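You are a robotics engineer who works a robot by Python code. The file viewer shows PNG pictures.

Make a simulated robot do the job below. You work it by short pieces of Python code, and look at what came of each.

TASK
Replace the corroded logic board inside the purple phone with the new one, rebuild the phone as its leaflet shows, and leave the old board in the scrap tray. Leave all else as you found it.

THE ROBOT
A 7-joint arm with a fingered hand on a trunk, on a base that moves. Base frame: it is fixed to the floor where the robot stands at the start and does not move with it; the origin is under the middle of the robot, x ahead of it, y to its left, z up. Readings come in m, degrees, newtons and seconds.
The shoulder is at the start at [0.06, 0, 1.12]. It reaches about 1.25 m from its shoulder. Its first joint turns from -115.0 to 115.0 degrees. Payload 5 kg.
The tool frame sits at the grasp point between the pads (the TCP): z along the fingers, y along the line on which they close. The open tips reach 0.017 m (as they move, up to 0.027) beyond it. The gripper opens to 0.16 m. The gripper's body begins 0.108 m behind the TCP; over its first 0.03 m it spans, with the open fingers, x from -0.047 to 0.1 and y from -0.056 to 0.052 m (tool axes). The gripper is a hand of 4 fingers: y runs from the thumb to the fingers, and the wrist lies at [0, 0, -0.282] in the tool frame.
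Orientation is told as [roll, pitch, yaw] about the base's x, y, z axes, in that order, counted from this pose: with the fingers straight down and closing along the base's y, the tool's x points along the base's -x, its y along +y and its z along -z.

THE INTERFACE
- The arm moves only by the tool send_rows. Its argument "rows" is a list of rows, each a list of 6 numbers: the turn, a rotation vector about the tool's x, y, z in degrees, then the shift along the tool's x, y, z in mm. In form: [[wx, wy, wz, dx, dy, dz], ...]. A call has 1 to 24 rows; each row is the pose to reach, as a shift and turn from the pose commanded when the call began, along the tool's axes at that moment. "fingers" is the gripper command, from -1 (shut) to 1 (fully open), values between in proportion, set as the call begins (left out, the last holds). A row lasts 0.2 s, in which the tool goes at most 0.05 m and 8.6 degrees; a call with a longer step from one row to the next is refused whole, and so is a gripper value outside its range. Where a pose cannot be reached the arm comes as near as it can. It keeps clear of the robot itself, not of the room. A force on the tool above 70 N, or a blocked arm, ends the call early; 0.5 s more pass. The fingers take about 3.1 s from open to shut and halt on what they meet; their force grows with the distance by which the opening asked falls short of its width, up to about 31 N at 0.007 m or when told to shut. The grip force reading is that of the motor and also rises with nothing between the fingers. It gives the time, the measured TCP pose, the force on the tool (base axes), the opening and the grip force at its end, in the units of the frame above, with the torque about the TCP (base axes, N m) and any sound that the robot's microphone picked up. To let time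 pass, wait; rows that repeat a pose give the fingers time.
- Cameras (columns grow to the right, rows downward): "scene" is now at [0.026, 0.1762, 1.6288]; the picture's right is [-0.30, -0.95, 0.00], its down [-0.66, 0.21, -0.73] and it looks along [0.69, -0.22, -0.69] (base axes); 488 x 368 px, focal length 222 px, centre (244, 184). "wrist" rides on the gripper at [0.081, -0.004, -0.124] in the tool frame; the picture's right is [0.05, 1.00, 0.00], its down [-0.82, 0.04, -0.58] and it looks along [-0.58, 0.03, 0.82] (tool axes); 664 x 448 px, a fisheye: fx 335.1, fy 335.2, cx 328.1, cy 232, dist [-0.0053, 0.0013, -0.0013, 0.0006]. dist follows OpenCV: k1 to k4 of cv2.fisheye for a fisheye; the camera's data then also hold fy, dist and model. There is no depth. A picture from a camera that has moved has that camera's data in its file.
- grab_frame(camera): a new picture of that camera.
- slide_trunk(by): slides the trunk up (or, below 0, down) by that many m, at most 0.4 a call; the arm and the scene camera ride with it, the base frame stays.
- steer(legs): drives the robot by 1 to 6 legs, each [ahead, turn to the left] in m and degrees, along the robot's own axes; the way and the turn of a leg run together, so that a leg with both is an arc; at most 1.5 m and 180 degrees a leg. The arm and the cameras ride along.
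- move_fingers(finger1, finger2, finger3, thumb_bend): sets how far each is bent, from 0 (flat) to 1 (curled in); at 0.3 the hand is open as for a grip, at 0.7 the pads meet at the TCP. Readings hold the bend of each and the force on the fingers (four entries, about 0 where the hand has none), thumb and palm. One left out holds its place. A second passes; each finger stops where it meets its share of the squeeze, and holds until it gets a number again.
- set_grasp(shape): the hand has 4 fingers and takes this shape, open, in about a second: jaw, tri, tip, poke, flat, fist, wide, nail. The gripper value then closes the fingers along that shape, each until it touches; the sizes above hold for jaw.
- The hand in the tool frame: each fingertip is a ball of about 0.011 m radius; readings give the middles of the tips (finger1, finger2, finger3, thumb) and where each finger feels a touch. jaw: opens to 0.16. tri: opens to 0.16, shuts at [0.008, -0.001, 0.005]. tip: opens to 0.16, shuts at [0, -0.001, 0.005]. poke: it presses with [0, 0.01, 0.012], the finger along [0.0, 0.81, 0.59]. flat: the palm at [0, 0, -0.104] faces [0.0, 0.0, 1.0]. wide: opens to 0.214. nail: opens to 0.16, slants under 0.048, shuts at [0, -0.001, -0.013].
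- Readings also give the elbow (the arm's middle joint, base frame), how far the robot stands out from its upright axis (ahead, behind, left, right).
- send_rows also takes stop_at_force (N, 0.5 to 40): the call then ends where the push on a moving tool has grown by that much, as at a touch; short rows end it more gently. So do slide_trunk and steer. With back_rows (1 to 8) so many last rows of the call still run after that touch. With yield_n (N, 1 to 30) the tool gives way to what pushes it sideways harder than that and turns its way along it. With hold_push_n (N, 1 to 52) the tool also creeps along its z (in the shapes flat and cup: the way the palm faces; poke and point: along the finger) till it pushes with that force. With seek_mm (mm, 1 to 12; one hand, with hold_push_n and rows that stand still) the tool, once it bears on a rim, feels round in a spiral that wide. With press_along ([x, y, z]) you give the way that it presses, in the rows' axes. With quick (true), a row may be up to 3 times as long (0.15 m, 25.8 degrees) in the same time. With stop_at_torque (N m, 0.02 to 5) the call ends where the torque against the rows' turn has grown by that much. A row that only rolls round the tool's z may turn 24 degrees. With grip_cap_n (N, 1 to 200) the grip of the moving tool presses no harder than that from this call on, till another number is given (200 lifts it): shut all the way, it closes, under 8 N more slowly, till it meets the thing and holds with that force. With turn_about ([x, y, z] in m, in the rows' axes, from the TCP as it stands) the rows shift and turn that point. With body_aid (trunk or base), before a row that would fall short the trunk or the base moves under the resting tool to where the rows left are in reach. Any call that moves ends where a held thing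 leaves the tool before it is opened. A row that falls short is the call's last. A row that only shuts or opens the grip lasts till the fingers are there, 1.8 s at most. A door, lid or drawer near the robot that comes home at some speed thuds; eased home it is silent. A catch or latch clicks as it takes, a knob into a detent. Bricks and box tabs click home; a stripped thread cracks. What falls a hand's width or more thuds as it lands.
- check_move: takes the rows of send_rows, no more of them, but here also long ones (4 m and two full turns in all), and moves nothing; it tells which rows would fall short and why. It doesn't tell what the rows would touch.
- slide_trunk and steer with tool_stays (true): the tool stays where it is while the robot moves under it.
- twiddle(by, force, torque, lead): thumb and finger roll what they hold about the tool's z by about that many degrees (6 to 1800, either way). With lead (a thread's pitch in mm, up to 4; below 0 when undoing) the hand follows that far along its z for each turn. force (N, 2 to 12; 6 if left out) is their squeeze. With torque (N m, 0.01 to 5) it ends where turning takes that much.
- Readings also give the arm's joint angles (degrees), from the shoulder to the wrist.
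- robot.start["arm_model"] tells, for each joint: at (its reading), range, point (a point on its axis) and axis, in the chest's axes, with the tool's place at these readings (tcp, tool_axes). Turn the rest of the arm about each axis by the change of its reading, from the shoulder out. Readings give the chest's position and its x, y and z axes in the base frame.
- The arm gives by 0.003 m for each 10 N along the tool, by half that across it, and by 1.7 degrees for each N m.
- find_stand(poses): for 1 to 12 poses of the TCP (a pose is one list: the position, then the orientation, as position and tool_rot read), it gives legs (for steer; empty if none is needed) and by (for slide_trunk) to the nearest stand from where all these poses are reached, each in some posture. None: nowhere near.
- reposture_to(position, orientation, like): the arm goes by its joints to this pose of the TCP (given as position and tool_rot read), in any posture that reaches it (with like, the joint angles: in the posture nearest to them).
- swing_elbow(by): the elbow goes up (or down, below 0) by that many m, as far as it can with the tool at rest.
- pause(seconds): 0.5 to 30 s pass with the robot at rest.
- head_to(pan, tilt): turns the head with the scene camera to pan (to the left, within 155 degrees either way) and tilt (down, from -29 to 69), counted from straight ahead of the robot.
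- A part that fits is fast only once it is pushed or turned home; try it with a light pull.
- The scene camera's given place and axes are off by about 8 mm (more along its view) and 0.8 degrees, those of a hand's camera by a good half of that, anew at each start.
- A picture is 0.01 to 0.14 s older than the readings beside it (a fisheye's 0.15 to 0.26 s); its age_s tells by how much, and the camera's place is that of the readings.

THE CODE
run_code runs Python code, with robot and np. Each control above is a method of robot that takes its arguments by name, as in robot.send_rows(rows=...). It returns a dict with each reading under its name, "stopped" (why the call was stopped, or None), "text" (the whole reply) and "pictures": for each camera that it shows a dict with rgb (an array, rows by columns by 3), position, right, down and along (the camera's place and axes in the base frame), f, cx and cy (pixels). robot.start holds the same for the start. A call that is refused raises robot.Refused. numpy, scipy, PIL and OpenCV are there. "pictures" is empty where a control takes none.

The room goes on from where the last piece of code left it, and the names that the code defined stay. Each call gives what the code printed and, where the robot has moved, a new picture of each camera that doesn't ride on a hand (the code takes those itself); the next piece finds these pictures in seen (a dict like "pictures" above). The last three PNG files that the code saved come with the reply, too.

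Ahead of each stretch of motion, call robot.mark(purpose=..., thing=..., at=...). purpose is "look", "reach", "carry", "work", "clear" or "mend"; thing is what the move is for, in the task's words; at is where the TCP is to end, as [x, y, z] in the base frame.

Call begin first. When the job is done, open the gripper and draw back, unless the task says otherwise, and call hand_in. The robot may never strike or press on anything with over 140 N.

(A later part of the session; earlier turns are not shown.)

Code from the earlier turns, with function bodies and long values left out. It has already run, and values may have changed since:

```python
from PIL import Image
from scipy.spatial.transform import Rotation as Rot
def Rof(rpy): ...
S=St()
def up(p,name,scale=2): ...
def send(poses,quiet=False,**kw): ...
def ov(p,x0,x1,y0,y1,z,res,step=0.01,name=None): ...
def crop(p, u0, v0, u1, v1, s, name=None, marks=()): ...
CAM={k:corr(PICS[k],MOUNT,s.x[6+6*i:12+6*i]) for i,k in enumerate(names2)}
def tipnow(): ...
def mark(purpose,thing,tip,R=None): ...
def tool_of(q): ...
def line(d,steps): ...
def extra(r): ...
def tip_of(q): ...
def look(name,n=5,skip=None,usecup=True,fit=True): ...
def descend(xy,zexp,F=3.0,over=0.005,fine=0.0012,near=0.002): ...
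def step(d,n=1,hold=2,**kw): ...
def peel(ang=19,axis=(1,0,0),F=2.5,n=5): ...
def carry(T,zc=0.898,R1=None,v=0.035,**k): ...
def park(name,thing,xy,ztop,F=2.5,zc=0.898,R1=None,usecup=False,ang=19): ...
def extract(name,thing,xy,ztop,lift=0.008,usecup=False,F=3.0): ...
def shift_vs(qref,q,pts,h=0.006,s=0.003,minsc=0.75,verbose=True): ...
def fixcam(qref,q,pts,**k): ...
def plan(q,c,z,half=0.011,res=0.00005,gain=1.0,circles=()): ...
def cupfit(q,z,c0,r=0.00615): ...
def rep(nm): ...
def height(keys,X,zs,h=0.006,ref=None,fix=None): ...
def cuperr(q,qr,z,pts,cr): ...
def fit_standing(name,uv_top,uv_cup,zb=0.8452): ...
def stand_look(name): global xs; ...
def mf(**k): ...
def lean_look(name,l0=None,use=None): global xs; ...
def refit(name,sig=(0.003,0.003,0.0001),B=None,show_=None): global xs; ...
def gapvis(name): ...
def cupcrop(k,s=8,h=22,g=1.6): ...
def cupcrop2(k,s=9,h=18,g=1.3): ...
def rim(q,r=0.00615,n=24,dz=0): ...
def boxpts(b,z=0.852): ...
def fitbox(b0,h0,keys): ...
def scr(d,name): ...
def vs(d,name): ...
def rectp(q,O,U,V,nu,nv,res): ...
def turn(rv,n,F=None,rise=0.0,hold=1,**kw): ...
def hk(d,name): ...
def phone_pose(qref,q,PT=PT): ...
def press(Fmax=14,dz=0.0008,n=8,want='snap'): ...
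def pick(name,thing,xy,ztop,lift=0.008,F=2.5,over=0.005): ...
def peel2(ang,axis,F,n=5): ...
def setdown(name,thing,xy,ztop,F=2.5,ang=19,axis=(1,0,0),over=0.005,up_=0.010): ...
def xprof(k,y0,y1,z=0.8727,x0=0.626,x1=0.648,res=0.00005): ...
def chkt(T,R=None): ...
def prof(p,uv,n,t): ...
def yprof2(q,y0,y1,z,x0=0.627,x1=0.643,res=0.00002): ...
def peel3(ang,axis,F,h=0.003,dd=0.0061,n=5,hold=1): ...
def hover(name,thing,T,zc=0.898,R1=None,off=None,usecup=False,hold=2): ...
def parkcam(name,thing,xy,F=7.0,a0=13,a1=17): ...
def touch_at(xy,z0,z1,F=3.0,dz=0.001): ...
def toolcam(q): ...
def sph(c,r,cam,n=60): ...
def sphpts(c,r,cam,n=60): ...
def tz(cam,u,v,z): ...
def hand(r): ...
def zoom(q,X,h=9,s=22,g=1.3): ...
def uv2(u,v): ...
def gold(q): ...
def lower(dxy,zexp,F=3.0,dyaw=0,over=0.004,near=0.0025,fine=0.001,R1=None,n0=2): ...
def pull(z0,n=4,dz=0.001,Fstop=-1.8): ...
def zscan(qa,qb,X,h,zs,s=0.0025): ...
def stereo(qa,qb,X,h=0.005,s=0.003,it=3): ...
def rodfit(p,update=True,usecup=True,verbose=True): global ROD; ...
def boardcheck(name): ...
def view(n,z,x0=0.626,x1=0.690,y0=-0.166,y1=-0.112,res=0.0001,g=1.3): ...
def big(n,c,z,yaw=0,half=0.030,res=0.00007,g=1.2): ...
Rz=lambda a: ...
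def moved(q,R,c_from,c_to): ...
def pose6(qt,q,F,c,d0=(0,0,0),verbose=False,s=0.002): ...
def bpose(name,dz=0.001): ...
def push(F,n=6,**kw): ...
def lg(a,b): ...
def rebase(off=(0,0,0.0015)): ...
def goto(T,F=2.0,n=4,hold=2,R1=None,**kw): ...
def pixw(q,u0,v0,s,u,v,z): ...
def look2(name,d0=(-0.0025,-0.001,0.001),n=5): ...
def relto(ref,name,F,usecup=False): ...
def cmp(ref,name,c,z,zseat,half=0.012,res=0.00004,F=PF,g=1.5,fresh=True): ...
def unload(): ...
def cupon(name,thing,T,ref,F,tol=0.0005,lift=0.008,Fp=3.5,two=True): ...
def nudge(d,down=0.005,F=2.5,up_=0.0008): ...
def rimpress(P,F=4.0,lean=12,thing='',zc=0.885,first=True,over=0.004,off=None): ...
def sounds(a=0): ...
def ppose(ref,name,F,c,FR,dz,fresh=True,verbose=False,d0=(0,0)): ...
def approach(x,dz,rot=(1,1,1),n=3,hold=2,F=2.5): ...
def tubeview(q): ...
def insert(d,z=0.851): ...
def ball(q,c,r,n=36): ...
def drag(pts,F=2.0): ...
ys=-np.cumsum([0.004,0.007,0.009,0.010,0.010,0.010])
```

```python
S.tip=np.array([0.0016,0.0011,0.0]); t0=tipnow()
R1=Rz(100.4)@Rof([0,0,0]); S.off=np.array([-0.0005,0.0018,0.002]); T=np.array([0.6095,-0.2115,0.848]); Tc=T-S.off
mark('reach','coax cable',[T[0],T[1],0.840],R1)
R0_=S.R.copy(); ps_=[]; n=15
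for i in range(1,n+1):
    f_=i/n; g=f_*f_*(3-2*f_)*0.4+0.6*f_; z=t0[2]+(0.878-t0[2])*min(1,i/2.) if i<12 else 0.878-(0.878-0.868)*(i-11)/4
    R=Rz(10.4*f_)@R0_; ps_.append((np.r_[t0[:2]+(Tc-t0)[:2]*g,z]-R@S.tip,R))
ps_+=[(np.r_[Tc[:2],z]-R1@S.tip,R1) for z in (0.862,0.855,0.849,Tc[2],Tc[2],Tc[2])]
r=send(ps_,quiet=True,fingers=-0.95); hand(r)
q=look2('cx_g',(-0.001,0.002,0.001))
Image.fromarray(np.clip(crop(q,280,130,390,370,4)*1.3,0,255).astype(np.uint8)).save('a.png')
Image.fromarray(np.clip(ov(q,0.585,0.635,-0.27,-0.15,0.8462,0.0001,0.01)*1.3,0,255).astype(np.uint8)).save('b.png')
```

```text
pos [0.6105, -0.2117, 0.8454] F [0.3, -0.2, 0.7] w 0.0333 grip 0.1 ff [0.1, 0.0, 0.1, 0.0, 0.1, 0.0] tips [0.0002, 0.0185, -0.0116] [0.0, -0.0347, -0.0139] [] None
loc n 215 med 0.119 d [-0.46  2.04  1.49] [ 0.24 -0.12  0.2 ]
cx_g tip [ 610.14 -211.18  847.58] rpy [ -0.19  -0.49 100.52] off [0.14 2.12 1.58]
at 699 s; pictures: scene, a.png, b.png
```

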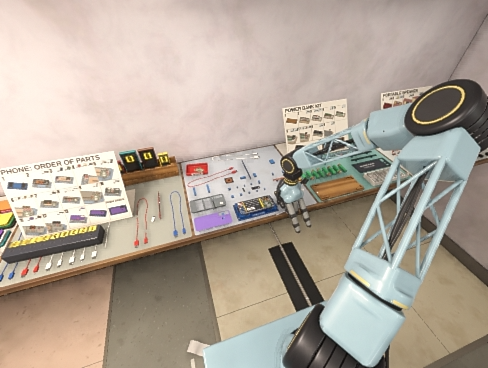

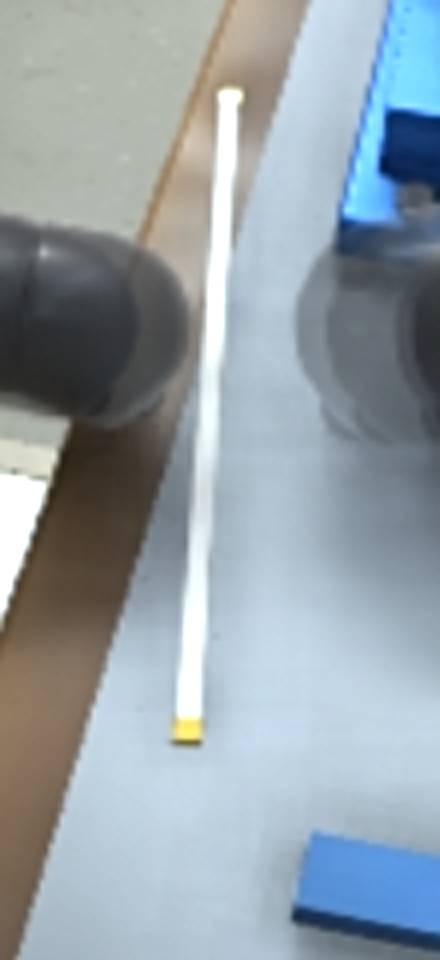

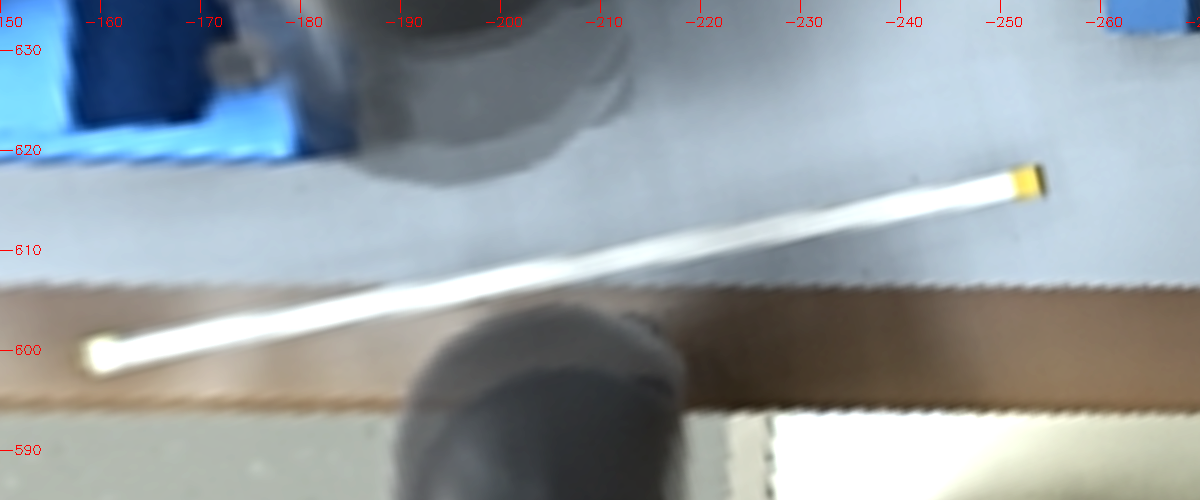

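```python
r=goto((0.6091,-0.2113,0.8385),F=2.0,n=7,hold=0)
q=look2('cx_g2',(-0.001,0.002,0.001))
Image.fromarray(np.clip(crop(q,300,195,380,285,9)*1.5,0,255).astype(np.uint8)).save('a.png')
```

```text
pos [0.6101, -0.2128, 0.8388] F [0.8, 0.5, 0.6] w 0.0038 grip 0.1 ff [0.0, 0.2, 0.0, 0.0, 0.3, 0.0] tips [0.0, 0.0127, -0.0114] [0.0, -0.0155, -0.0141] ['touch: [-, -, -, [0.0004, -0.0143, -0.0008]]'] stopped in row 7: the force on the tool changed by as much as was asked; the commanded pose now lies on the row's line, as far along as the tool got
loc n 228 med 0.113 d [0.2 1.8 0.1] [ 0.16 -0.1   0.3 ]
cx_g2 tip [ 608.92 -211.83  840.7 ] rpy [ -0.23  -0.43 100.48] off [-0.03  1.59  1.9 ]
at 701 s; pictures: scene, a.png
```

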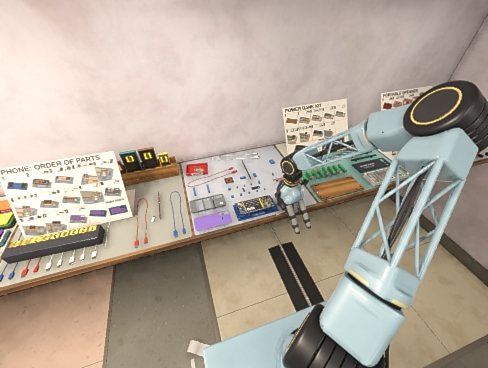

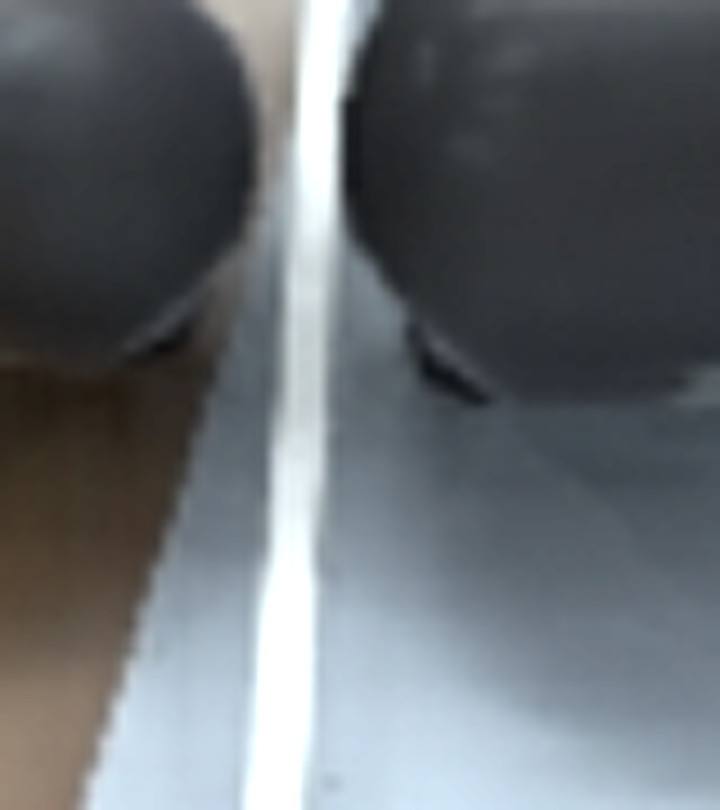

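```python
mark('work','coax cable',[0.609,-0.2118,0.852])
p0=S.p.copy(); r=send([(S.p,S.R)]*6,quiet=True,fingers=-1,grip_cap_n=16,hold_push_n=2.5); S.p[:2]=p0[:2]; hand(r)
q=look2('cx_s',(-0.001,0.002,0.001))
unload()
ps_=line([0,0,0.011],[1,1,1.5,2,2.5,3]); r=send(ps_+[ps_[-1]],quiet=True); hand(r)
q=look2('cx_o',(-0.001,0.002,0.001))
Image.fromarray(np.clip(np.hstack([crop(CAM[n],290,130,380,340,4) for n in ['cx_g2','cx_s','cx_o']])*1.3,0,255).astype(np.uint8)).save('a.png')
```

```text
pos [0.6102, -0.2129, 0.8384] F [-0.4, 1.4, 0.7] w 0.0 grip 16.4 ff [0.1, 0.0, 0.1, 0.1, 0.1, 0.1] tips [0.0001, 0.0079, -0.0112] [-0.0003, -0.0114, -0.0139] [] None
loc n 225 med 0.105 d [0.24 1.77 0.12] [ 0.16 -0.1   0.32]
cx_s tip [ 609.03 -211.96  840.23] rpy [ -0.22  -0.44 100.5 ] off [0.07 1.46 1.83]
pos [0.6112, -0.2131, 0.8497] F [0.2, 1.0, -0.3] w 0.0 grip 15.7 ff [0.1, 0.0, 0.0, 0.0, 0.0, 0.1] tips [0.0001, 0.0079, -0.0112] [-0.0003, -0.0114, -0.0139] [] None
loc n 239 med 0.121 d [0.42 1.44 0.06] [ 0.16 -0.06  0.14]
cx_o tip [ 609.28 -211.61  848.92] rpy [ -0.24  -0.41 100.49] off [ 0.33  1.81 -0.25]
at 705 s; pictures: scene, a.png
```

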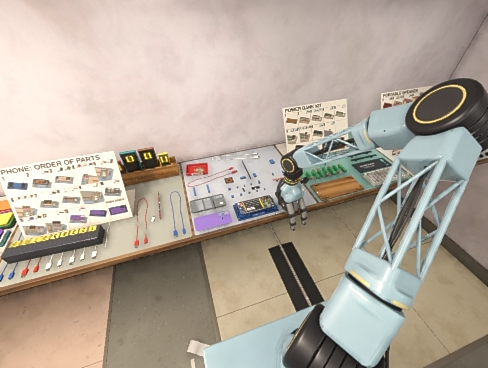

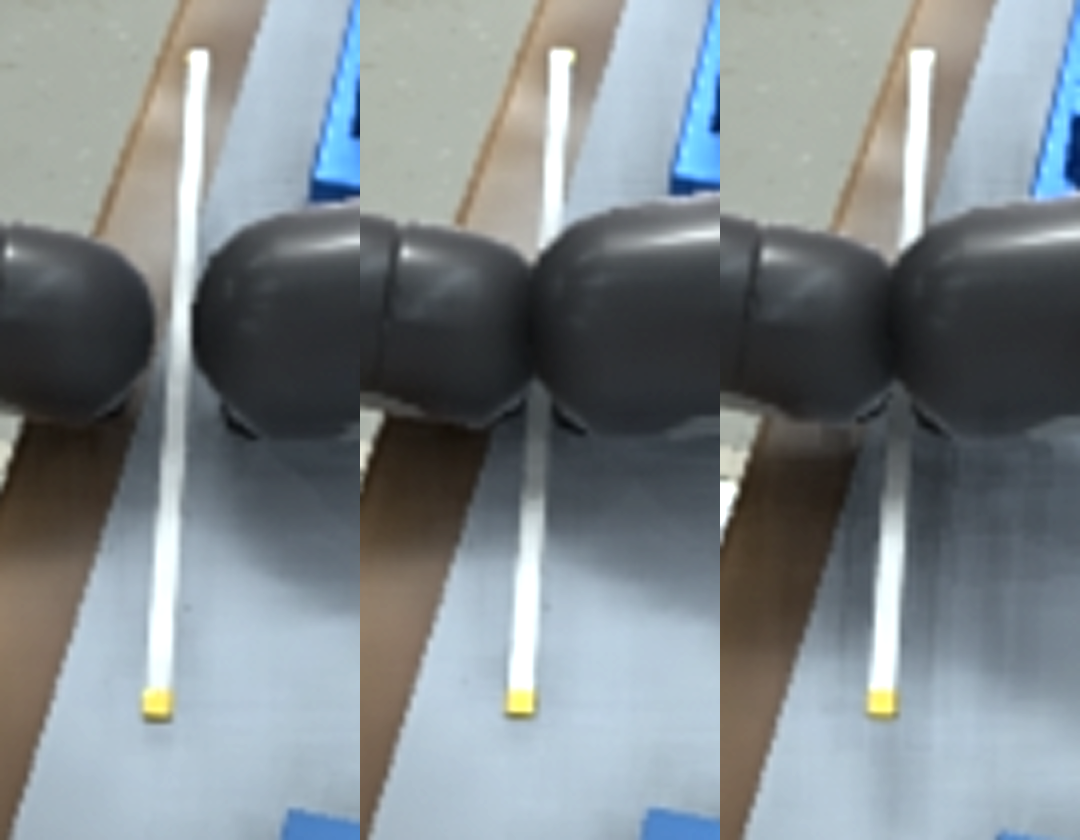

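```python
r=send([(S.p,S.R)]*3,quiet=True,fingers=-1,grip_cap_n=24); hand(r)
q=look2('cx_o2',(-0.001,0.002,0.001))
Image.fromarray(np.clip(np.hstack([crop(CAM[n],315,215,355,255,14) for n in ['cx_o','cx_o2']])*2.0,0,255).astype(np.uint8)).save('a.png')
Image.fromarray(np.clip(np.hstack([crop(CAM[n],290,130,380,340,4) for n in ['cx_o','cx_o2']])*1.3,0,255).astype(np.uint8)).save('b.png')
```

```text
pos [0.6112, -0.213, 0.8494] F [1.3, 0.6, 0.1] w 0.0 grip 23.8 ff [0.0, 19.9, 0.1, 0.1, 19.9, 0.1] tips [0.0001, 0.0079, -0.0112] [-0.0003, -0.0114, -0.0139] ['touch: [-, [0.0002, -0.0001, -0.005], -, [-0.0004, -0.0012, -0.0044]]'] None
loc n 238 med 0.127 d [0.62 1.44 1.82] [ 0.13 -0.05  0.15]
cx_o2 tip [ 609.54 -211.57  850.23] rpy [ -0.23  -0.44 100.5 ] off [0.58 1.85 1.06]
at 706 s; pictures: scene, a.png, b.png
```

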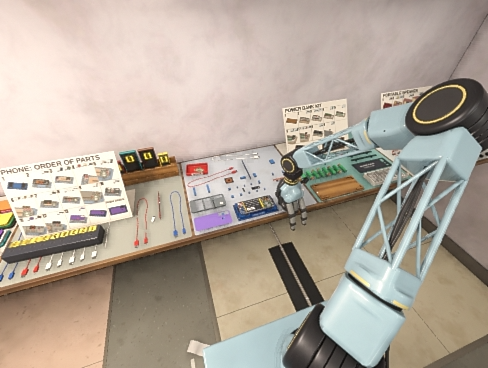

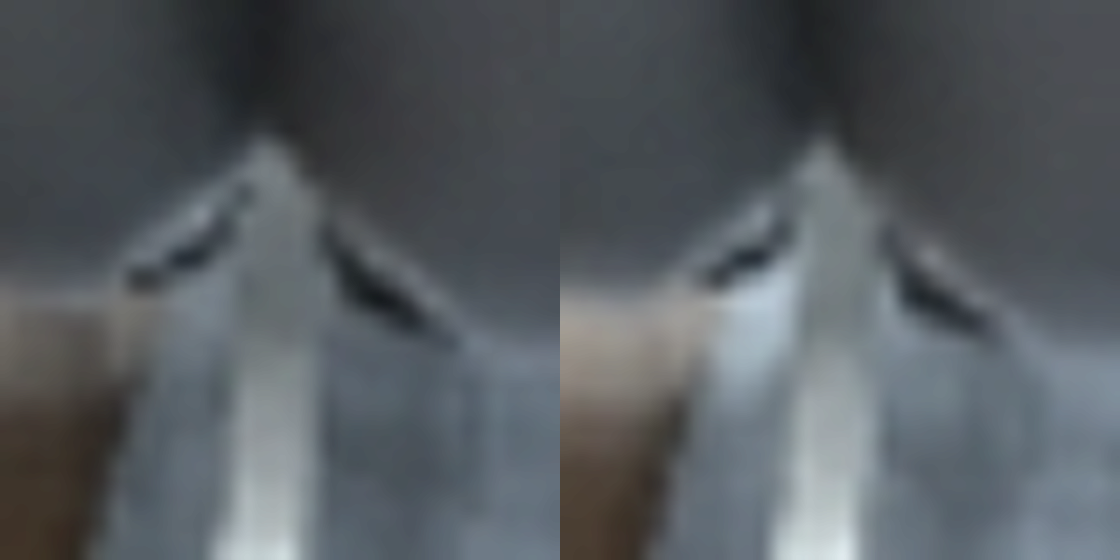

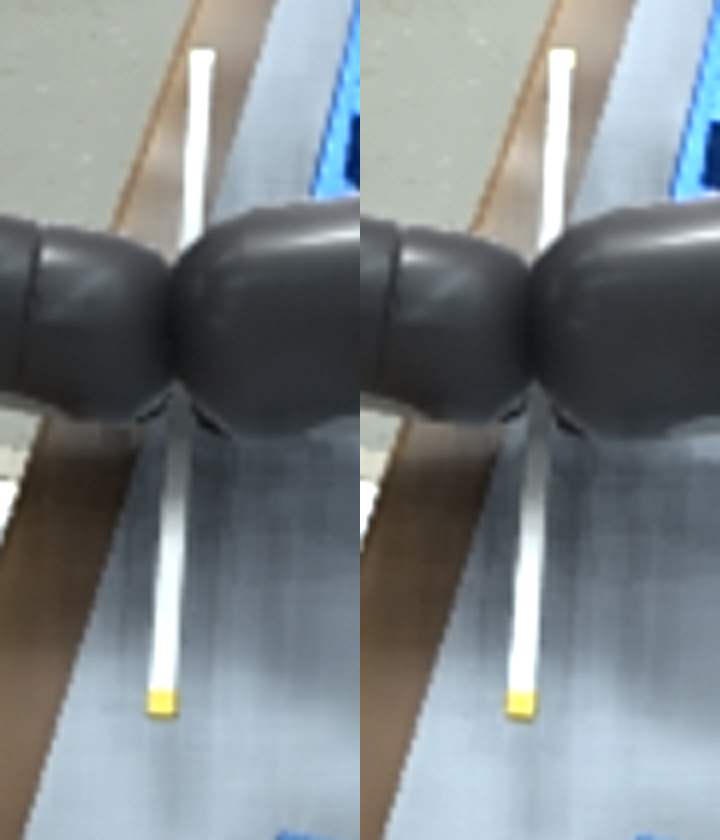

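```python
q=CAM['cx_s']; pp,Rr=tool_of(q)
PFr=pixw(q,290,130,4,521-360,700,0.8461); PRe=pixw(q,290,130,4,563-360,57,0.8458)
print(PFr,PRe,np.linalg.norm(PFr-PRe))
cF=Rr.T@(PFr-pp); cR=Rr.T@(PRe-pp); print(cF,cR)
SF=np.array([0.6355,-0.1217,0.872]); SR=np.array([0.6353,-0.0273,0.872])
S.tip=(cF+cR)/2
R1=Rz(90)@Rof([0,0,0]); v=R1@(cR-cF); yaw=np.degrees(np.arctan2(v[0],v[1])-np.arctan2((SR-SF)[0],(SR-SF)[1])); print('yaw fix',yaw,'pitch',np.degrees(v[2]/v[1]))
R1=Rz(90+yaw)@Rof([1.5,0,0])
S.off=np.array([-0.002,0.0012,0.002]); T=(SF+SR)/2+[0,0,0.0095]
mark('carry','coax cable',(SF+SR)/2+[0,0,0.004],R1)
r=carry(T,0.893,R1,hold=2,v=0.022); hand(r)
q=look2('cx_ph',(-0.0005,0.002,0.001))
Image.fromarray(np.clip(crop(q,280,130,390,340,5)*1.5,0,255).astype(np.uint8)).save('a.png')
Image.fromarray(np.vstack([np.clip(ov(q,0.622,0.648,-0.132,-0.018,z,0.00007,0.005)*1.4,0,255).astype(np.uint8) for z in (q['tipw'][2],0.8705)])).save('b.png')
```

```text
[ 0.617  -0.2524  0.8461] [ 0.6001 -0.16    0.8458] 0.09393862680140111
[ 0.0427  0.0006 -0.0062] [-0.0512  0.0004 -0.0052]
yaw fix 0.2333682138254598 pitch -0.6218467838225699
pos [0.6374, -0.0806, 0.8727] F [1.0, 0.7, -0.3] w 0.0 grip 23.6 ff [0.0, 0.1, 0.1, 0.1, 0.0, 0.0] tips [0.0001, 0.0079, -0.0112] [-0.0003, -0.0114, -0.0139] [] None
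loc n 181 med 0.126 d [-1.07  2.79  1.41] [ 0.24 -0.04  0.32]
cx_ph tip [636.67 -74.18 880.27] rpy [ 1.47 -0.33 90.71] off [-0.73  1.52  0.77]
at 709 s; pictures: scene, a.png, b.png
```

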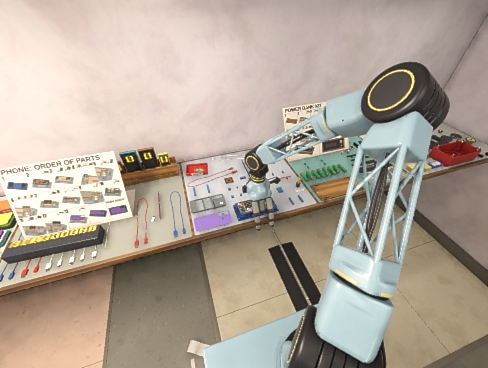

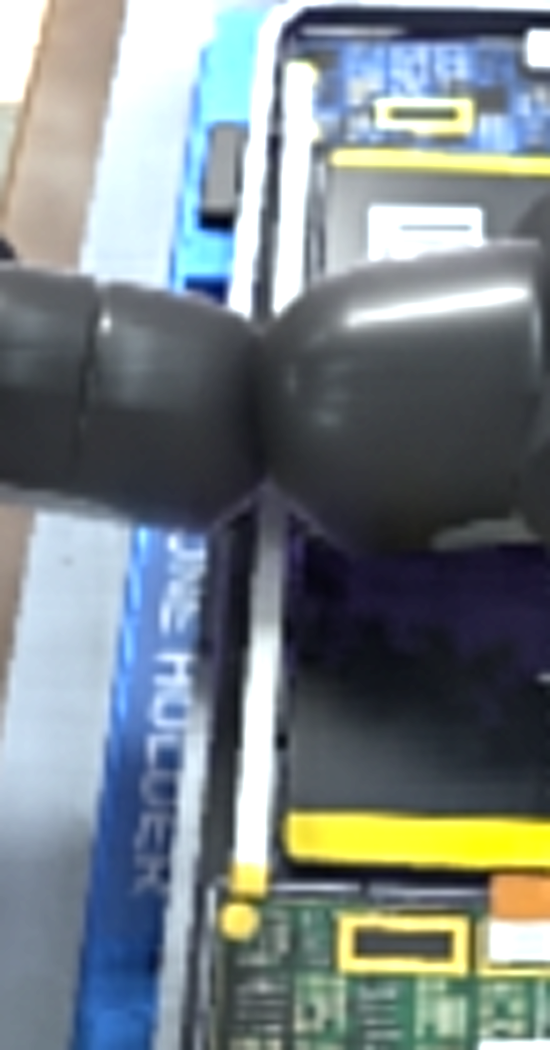

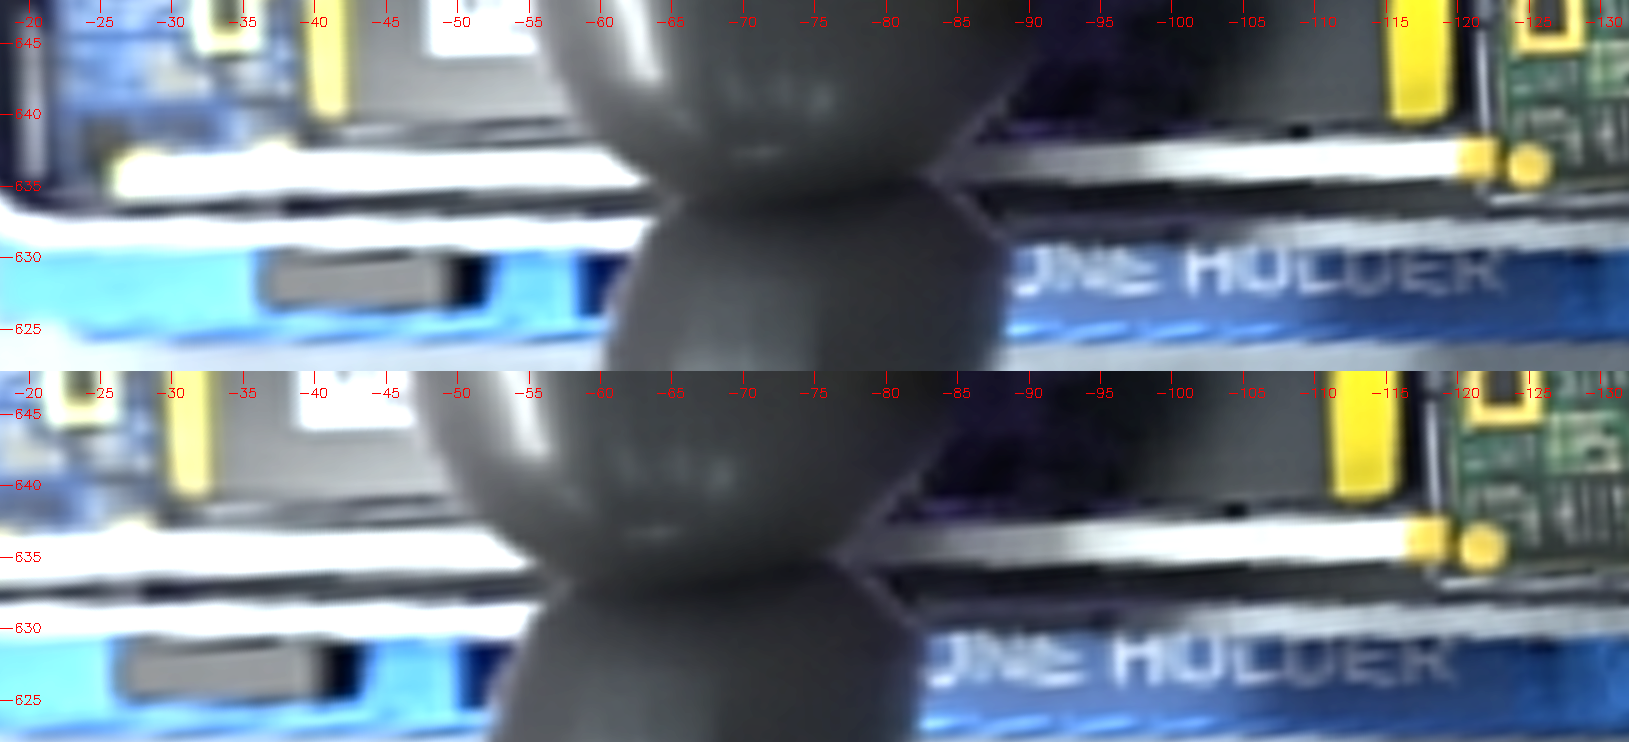

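```python
q=CAM['cx_ph']; up(q,'a.png',2)
im=ov(q,0.622,0.652,-0.135,-0.015,0.872,0.0001,0.005,'b.png'); print(im.shape)
print(S.last['text'])
```

```text
(300, 1200, 3)
clock: 708.7
position: [0.6374, -0.0806, 0.8727]
tool_rot: [1.3, -0.1, 90.5]
force: [1.0, 0.7, -0.3]
mean force: [-0.02, -0.12, -0.06]
ft_torque: [0.03, 0.01, -0.02]
width: 0.0
finger_force: 23.6
shape: nail
bend: [0.27, 0.75, 0.27, 0.86]
finger forces: [0.0, 0.1, 0.1, 0.1, 0.0, 0.0]
fingertips: [[0.0296, 0.0956, 0.0039], [0.0001, 0.0079, -0.0112], [-0.0303, 0.0945, 0.0041], [-0.0003, -0.0114, -0.0139]]
joint angles: [47.5, 45.1, 51.3, 114.8, -49.3, 46.7, -147.1]
elbow: [0.3351, -0.2477, 1.4554]
joints allow a turn about the tool's z of: [360.0, -40.0]
trunk travel left (down, up): [-0.478, 0.512]
robot x, y, heading: [0.0044, 0.0023, 0.1]
stands out: [0.72, 0.31, 0.35, 0.35]
chest position: [0.0001, 0.0019, 1.1233]
chest axes: [[1.0, 0.0, -0.0001], [0.0, 1.0, 0.0002], [0.0001, -0.0002, 1.0]]
head pan, tilt: [-17.7, 43.5]
at 709 s; pictures: a.png, b.png
```

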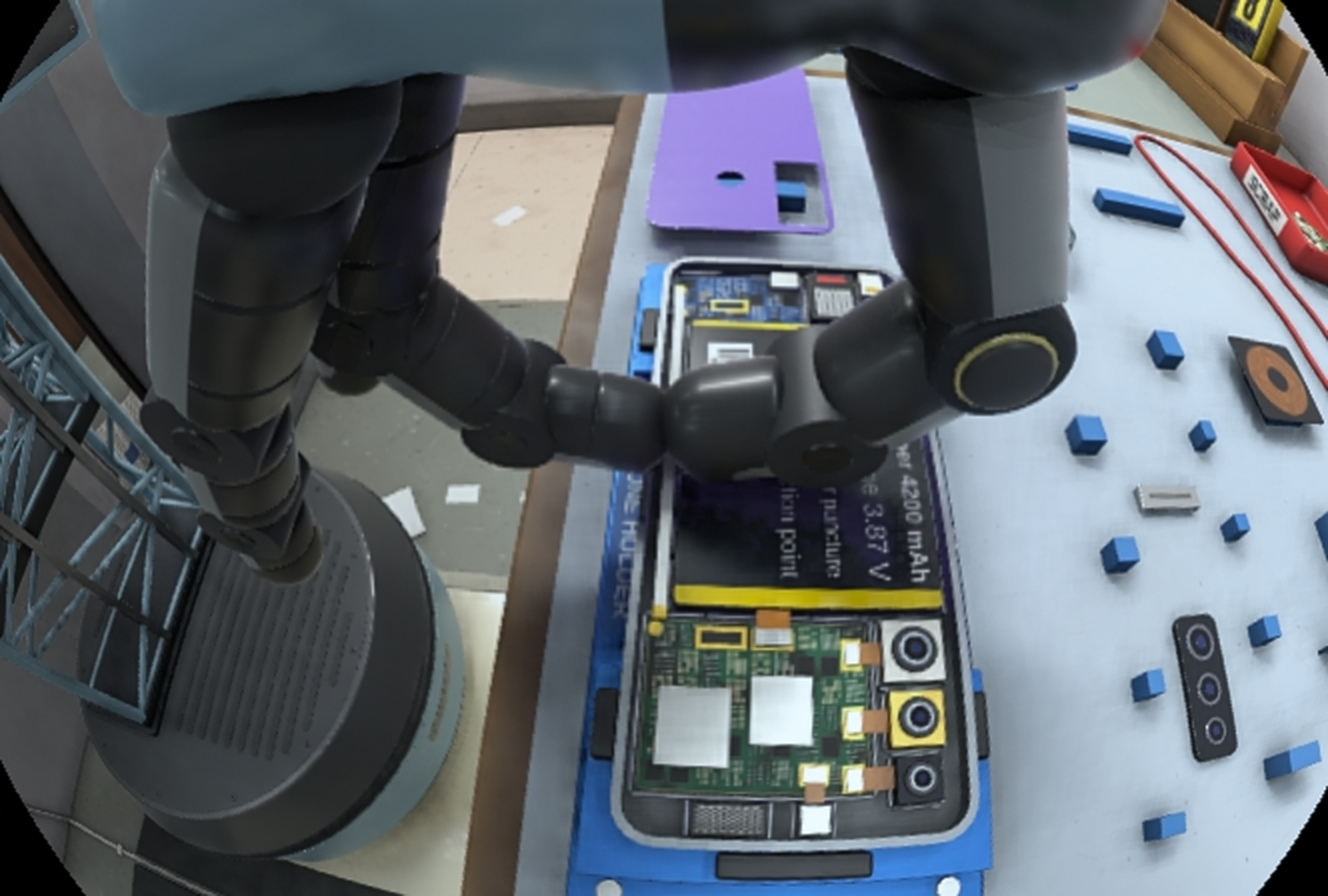

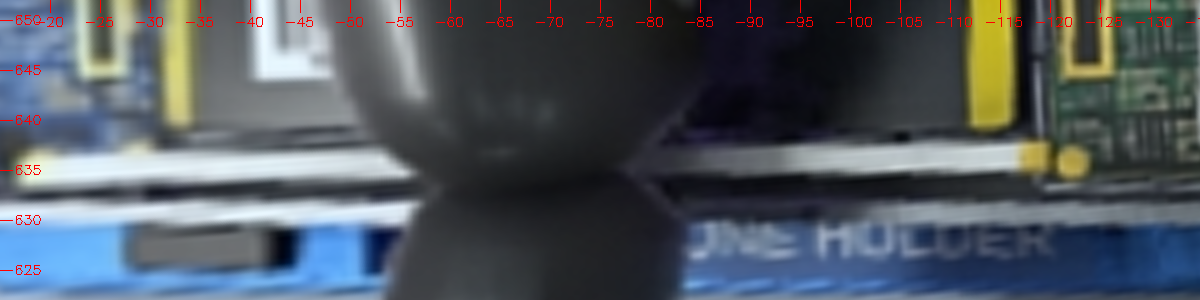

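```python
R1=Rot.from_euler('z',-0.5,degrees=True).as_matrix()@S.R
T=np.array([0.6355,-0.0746,0.873])
mark('carry','coax cable',T,R1)
n0=len(S.log)
r=goto(T,F=1.5,n=6,hold=1,R1=R1)
q=look2('cx_p',(-0.0005,0.002,0.001))
up(q,'a.png',2)
z=q['tipw'][2]
A=ov(q,0.625,0.648,-0.130,-0.018,z,0.0001,0.005); B=ov(q,0.625,0.648,-0.130,-0.018,0.8705,0.0001,0.005)
Image.fromarray(np.vstack([A,B])).save('b.png'); sounds(n0)
```

```text
pos [0.6367, -0.0809, 0.8678] F [0.1, 0.1, 0.6] w 0.0 grip 24.0 ff [0.1, 0.1, 0.1, 0.0, 20.6, 0.0] tips [0.0001, 0.0079, -0.0112] [-0.0003, -0.0114, -0.0139] ['touch: [-, -, -, [-0.0003, -0.0021, -0.0048]]'] stopped in row 6: the force on the tool changed by as much as was asked; the commanded pose now lies on the row's line, as far along as the tool got
loc n 180 med 0.132 d [0.09 0.6  1.2 ] [ 0.3  -0.05  0.31]
cx_p tip [635.89 -75.23 876.17] rpy [ 1.34 -0.35 90.27] off [-0.35  0.89  2.68]
at 710 s; pictures: scene, a.png, b.png
```

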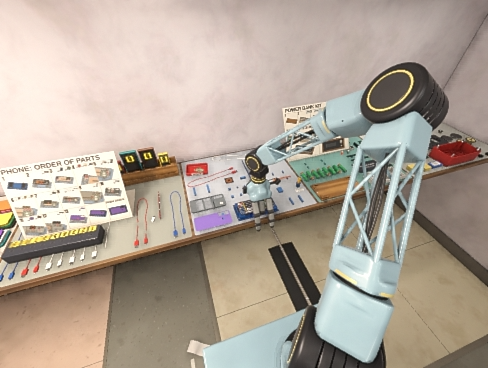

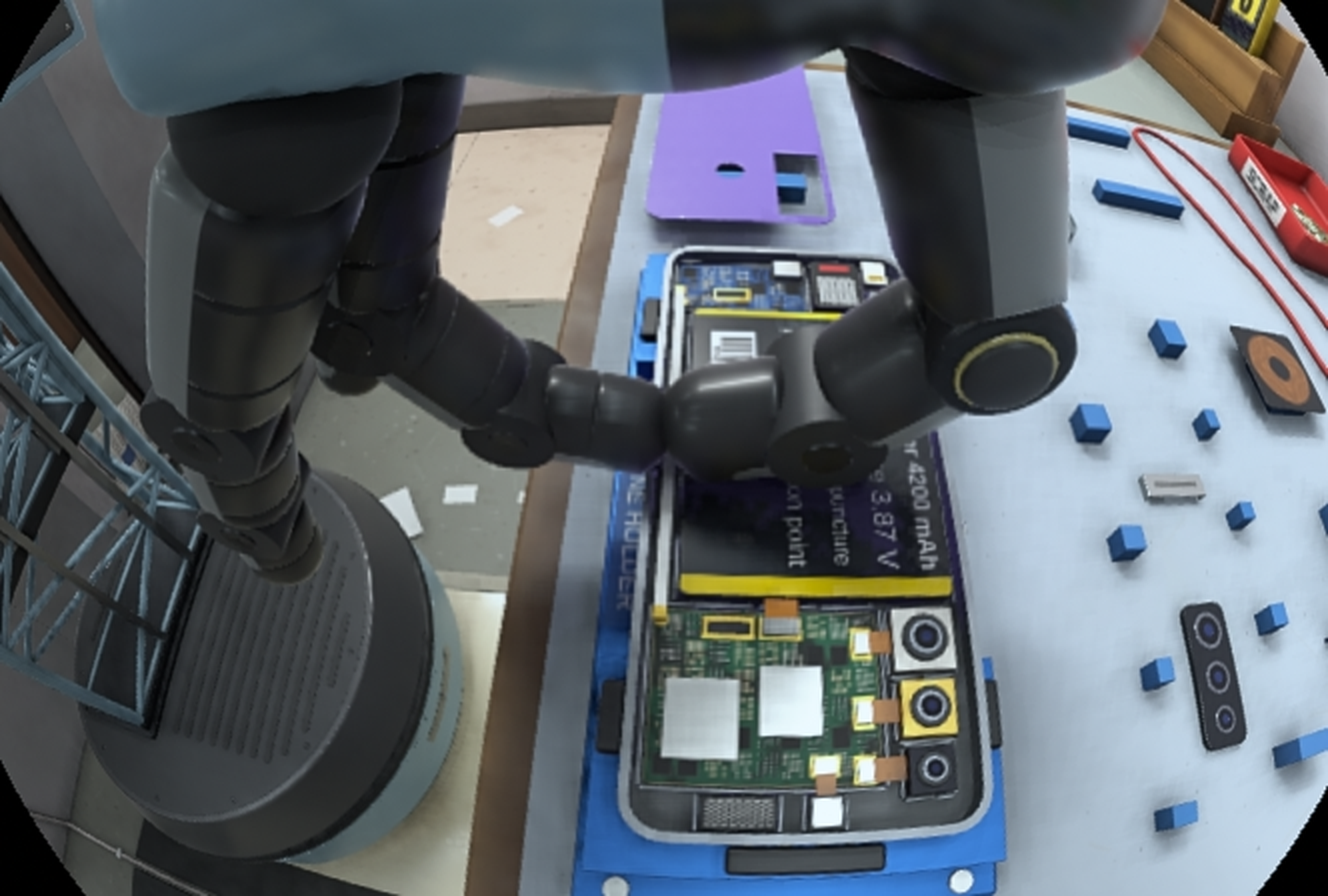

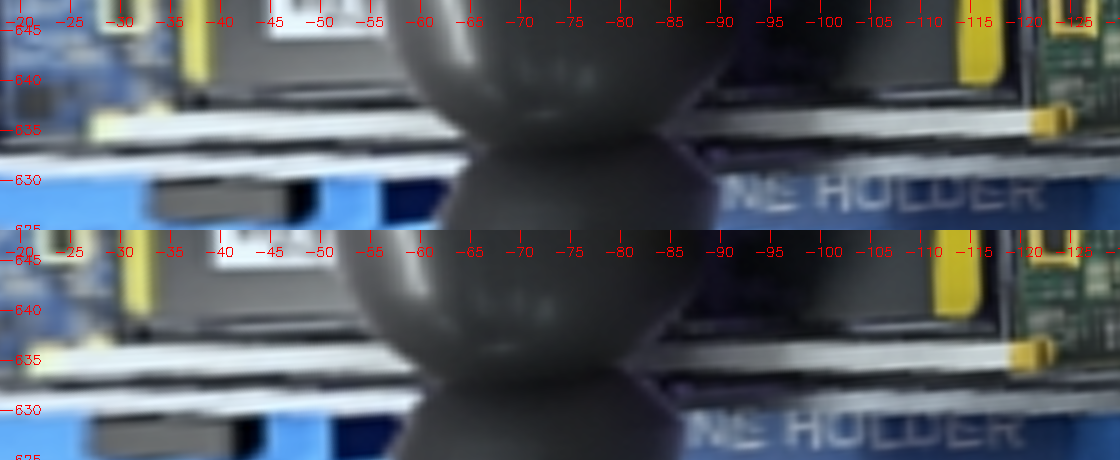

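```python
n0=len(S.log)
S.p=S.p+[0,0,0.0008]; S.off=S.off-[0,0,0.0008]
P=S.p+[-0.0002,0.0005,0.0]
mark('carry','coax cable',P+S.R@S.tip)
r=send([(P,S.R)]*2,quiet=True,stop_at_force=3); hand(r)
q=look2('cx_p2',(-0.0005,0.001,0.001))
z=q['tipw'][2]
A=ov(q,0.625,0.648,-0.130,-0.018,z,0.0001,0.005); B=ov(q,0.625,0.648,-0.130,-0.018,0.8705,0.0001,0.005)
Image.fromarray(np.vstack([A,B])).save('b.png'); sounds(n0)
```

```text
pos [0.6367, -0.0809, 0.8678] F [-0.4, 0.8, -0.4] w 0.0 grip 24.1 ff [0.1, 0.0, 0.1, 0.1, 20.6, 0.0] tips [0.0001, 0.0079, -0.0112] [-0.0003, -0.0114, -0.0139] ['touch: [-, -, -, [0.0003, -0.0017, -0.0044]]'] None
loc n 181 med 0.128 d [0.06 0.39 1.36] [ 0.3  -0.03  0.31]
cx_p2 tip [635.82 -75.45 876.33] rpy [ 1.35 -0.35 90.27] off [-0.21  0.18  2.04]
at 711 s; pictures: scene, b.png
```

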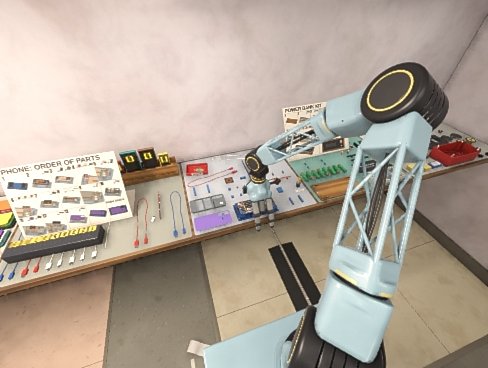

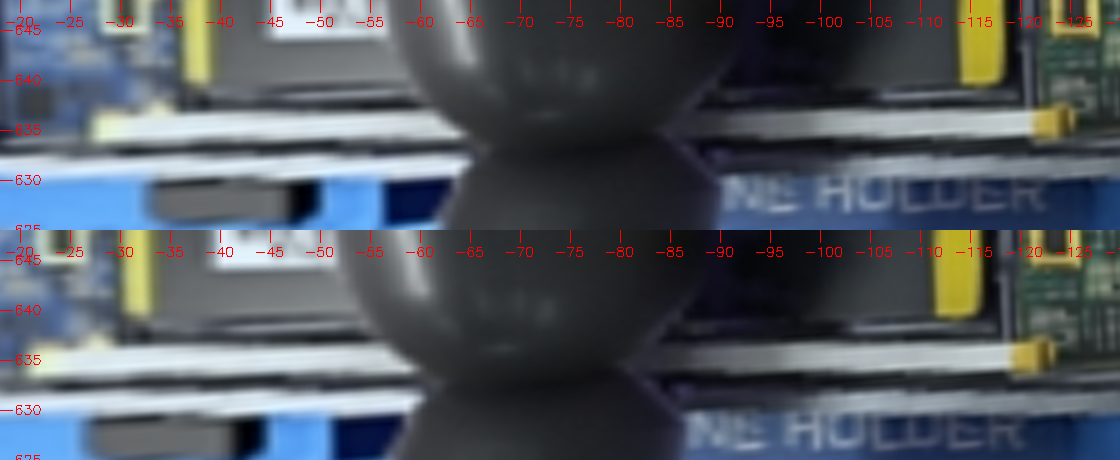

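```python
n0=len(S.log)
P=S.p+[-0.0001,0.0008,0.0]
mark('carry','coax cable',P+S.R@S.tip)
r=send([(P,S.R)]*1,quiet=True); hand(r)
q=look2('cx_p3',(-0.0005,0.001,0.001))
z=q['tipw'][2]
A=ov(q,0.625,0.648,-0.130,-0.018,z,0.0001,0.005); B=ov(q,0.625,0.648,-0.130,-0.018,0.8705,0.0001,0.005)
Image.fromarray(np.vstack([A,B])).save('b.png'); sounds(n0)
```

```text
pos [0.6357, -0.0799, 0.8681] F [0.1, -0.4, 0.2] w 0.0 grip 24.3 ff [0.0, 0.0, 0.0, 0.0, 20.6, 0.1] tips [0.0001, 0.0079, -0.0112] [-0.0003, -0.0114, -0.0139] ['touch: [-, -, -, [0.0001, -0.0025, -0.0048]]'] None
loc n 181 med 0.136 d [0.59 0.57 0.11] [ 0.19 -0.01  0.3 ]
cx_p3 tip [635.74 -75.43 876.23] rpy [ 1.3  -0.33 90.26] off [-0.19 -0.61  1.94]
at 711 s; pictures: scene, b.png
```

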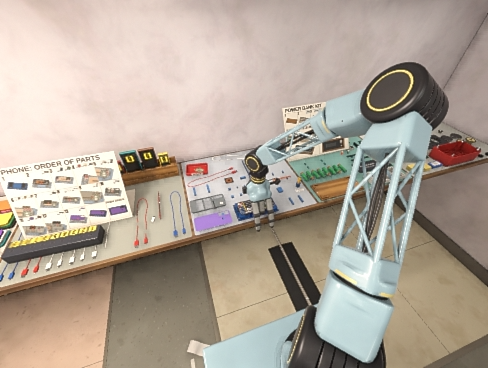

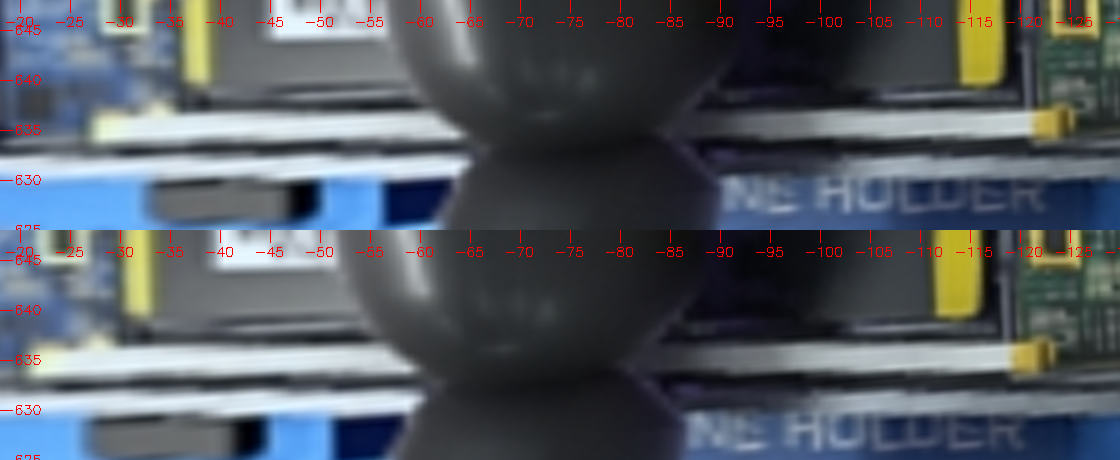

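```python
n0=len(S.log)
P=S.p+[0,0.0008,0.0]
r=send([(P,S.R)]*2,quiet=True); hand(r)
q=look2('cx_p4',(-0.0005,0.001,0.001))
z=q['tipw'][2]
A=ov(q,0.625,0.648,-0.130,-0.018,z,0.0001,0.005); B=ov(q,0.625,0.648,-0.130,-0.018,0.8705,0.0001,0.005)
Image.fromarray(np.vstack([A,B])).save('b.png'); sounds(n0)
```

```text
pos [0.6369, -0.0789, 0.8689] F [-0.7, -0.6, 1.2] w 0.0 grip 23.9 ff [0.0, 0.0, 0.0, 0.0, 20.7, 0.1] tips [0.0001, 0.0079, -0.0112] [-0.0003, -0.0114, -0.0139] ['touch: [-, -, -, [-0.0001, -0.0018, -0.0052]]'] None
loc n 180 med 0.143 d [-0.46  1.15  2.1 ] [ 0.13 -0.08  0.36]
cx_p4 tip [635.16 -74.22 876.46] rpy [ 1.34 -0.29 90.23] off [-0.77 -0.2   2.17]
at 712 s; pictures: scene, b.png
```

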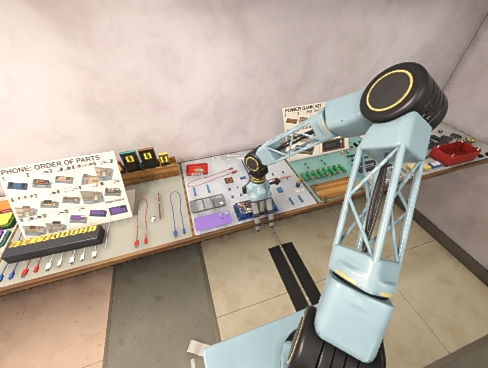

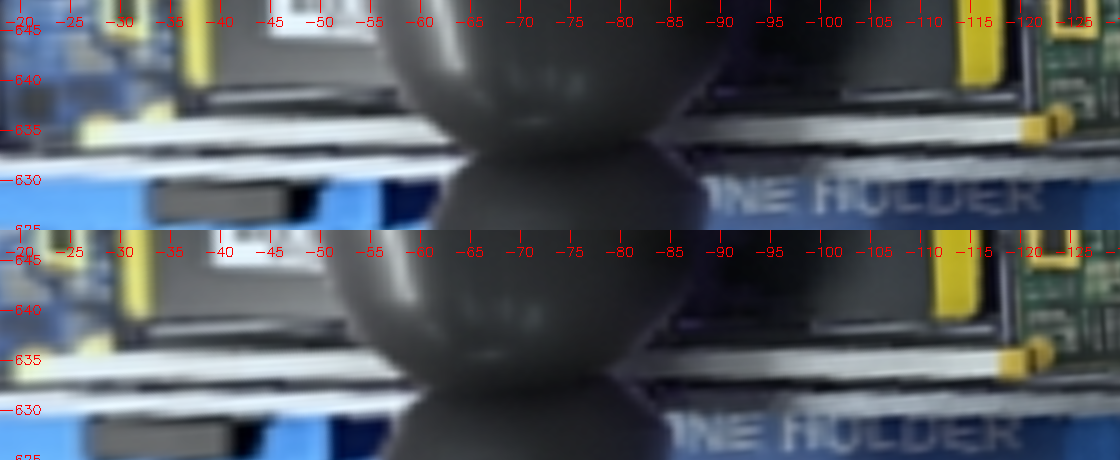

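```python
n0=len(S.log)
mark('clear','coax cable',tipnow()+[0,0,0.001])
P=S.p+[0.0002,0,0.0006]
r=send([(P,S.R)]*3,quiet=True,fingers=-0.93); hand(r); print(extra(r))
q=look2('cx_r',(-0.0005,0.001,0.001))
up(q,'a.png',2)
A=ov(q,0.625,0.648,-0.130,-0.018,0.872,0.0001,0.005); B=ov(q,0.625,0.648,-0.130,-0.018,0.8735,0.0001,0.005)
Image.fromarray(np.vstack([A,B])).save('b.png'); sounds(n0)
```

```text
pos [0.6369, -0.0787, 0.8688] F [0.8, 0.4, -0.3] w 0.0049 grip 0.0 ff [0.0, 0.1, 0.0, 0.0, 0.0, 0.0] tips [0.0008, 0.0128, -0.0099] [0.0, -0.0153, -0.0138] [] None
[]
loc n 178 med 0.112 d [0.01 1.59 2.09] [ 0.16 -0.04  0.39]
cx_r tip [635.51 -73.4  876.33] rpy [ 1.37 -0.34 90.27] off [-0.62  0.63  1.45]
at 713 s; pictures: scene, a.png, b.png
```

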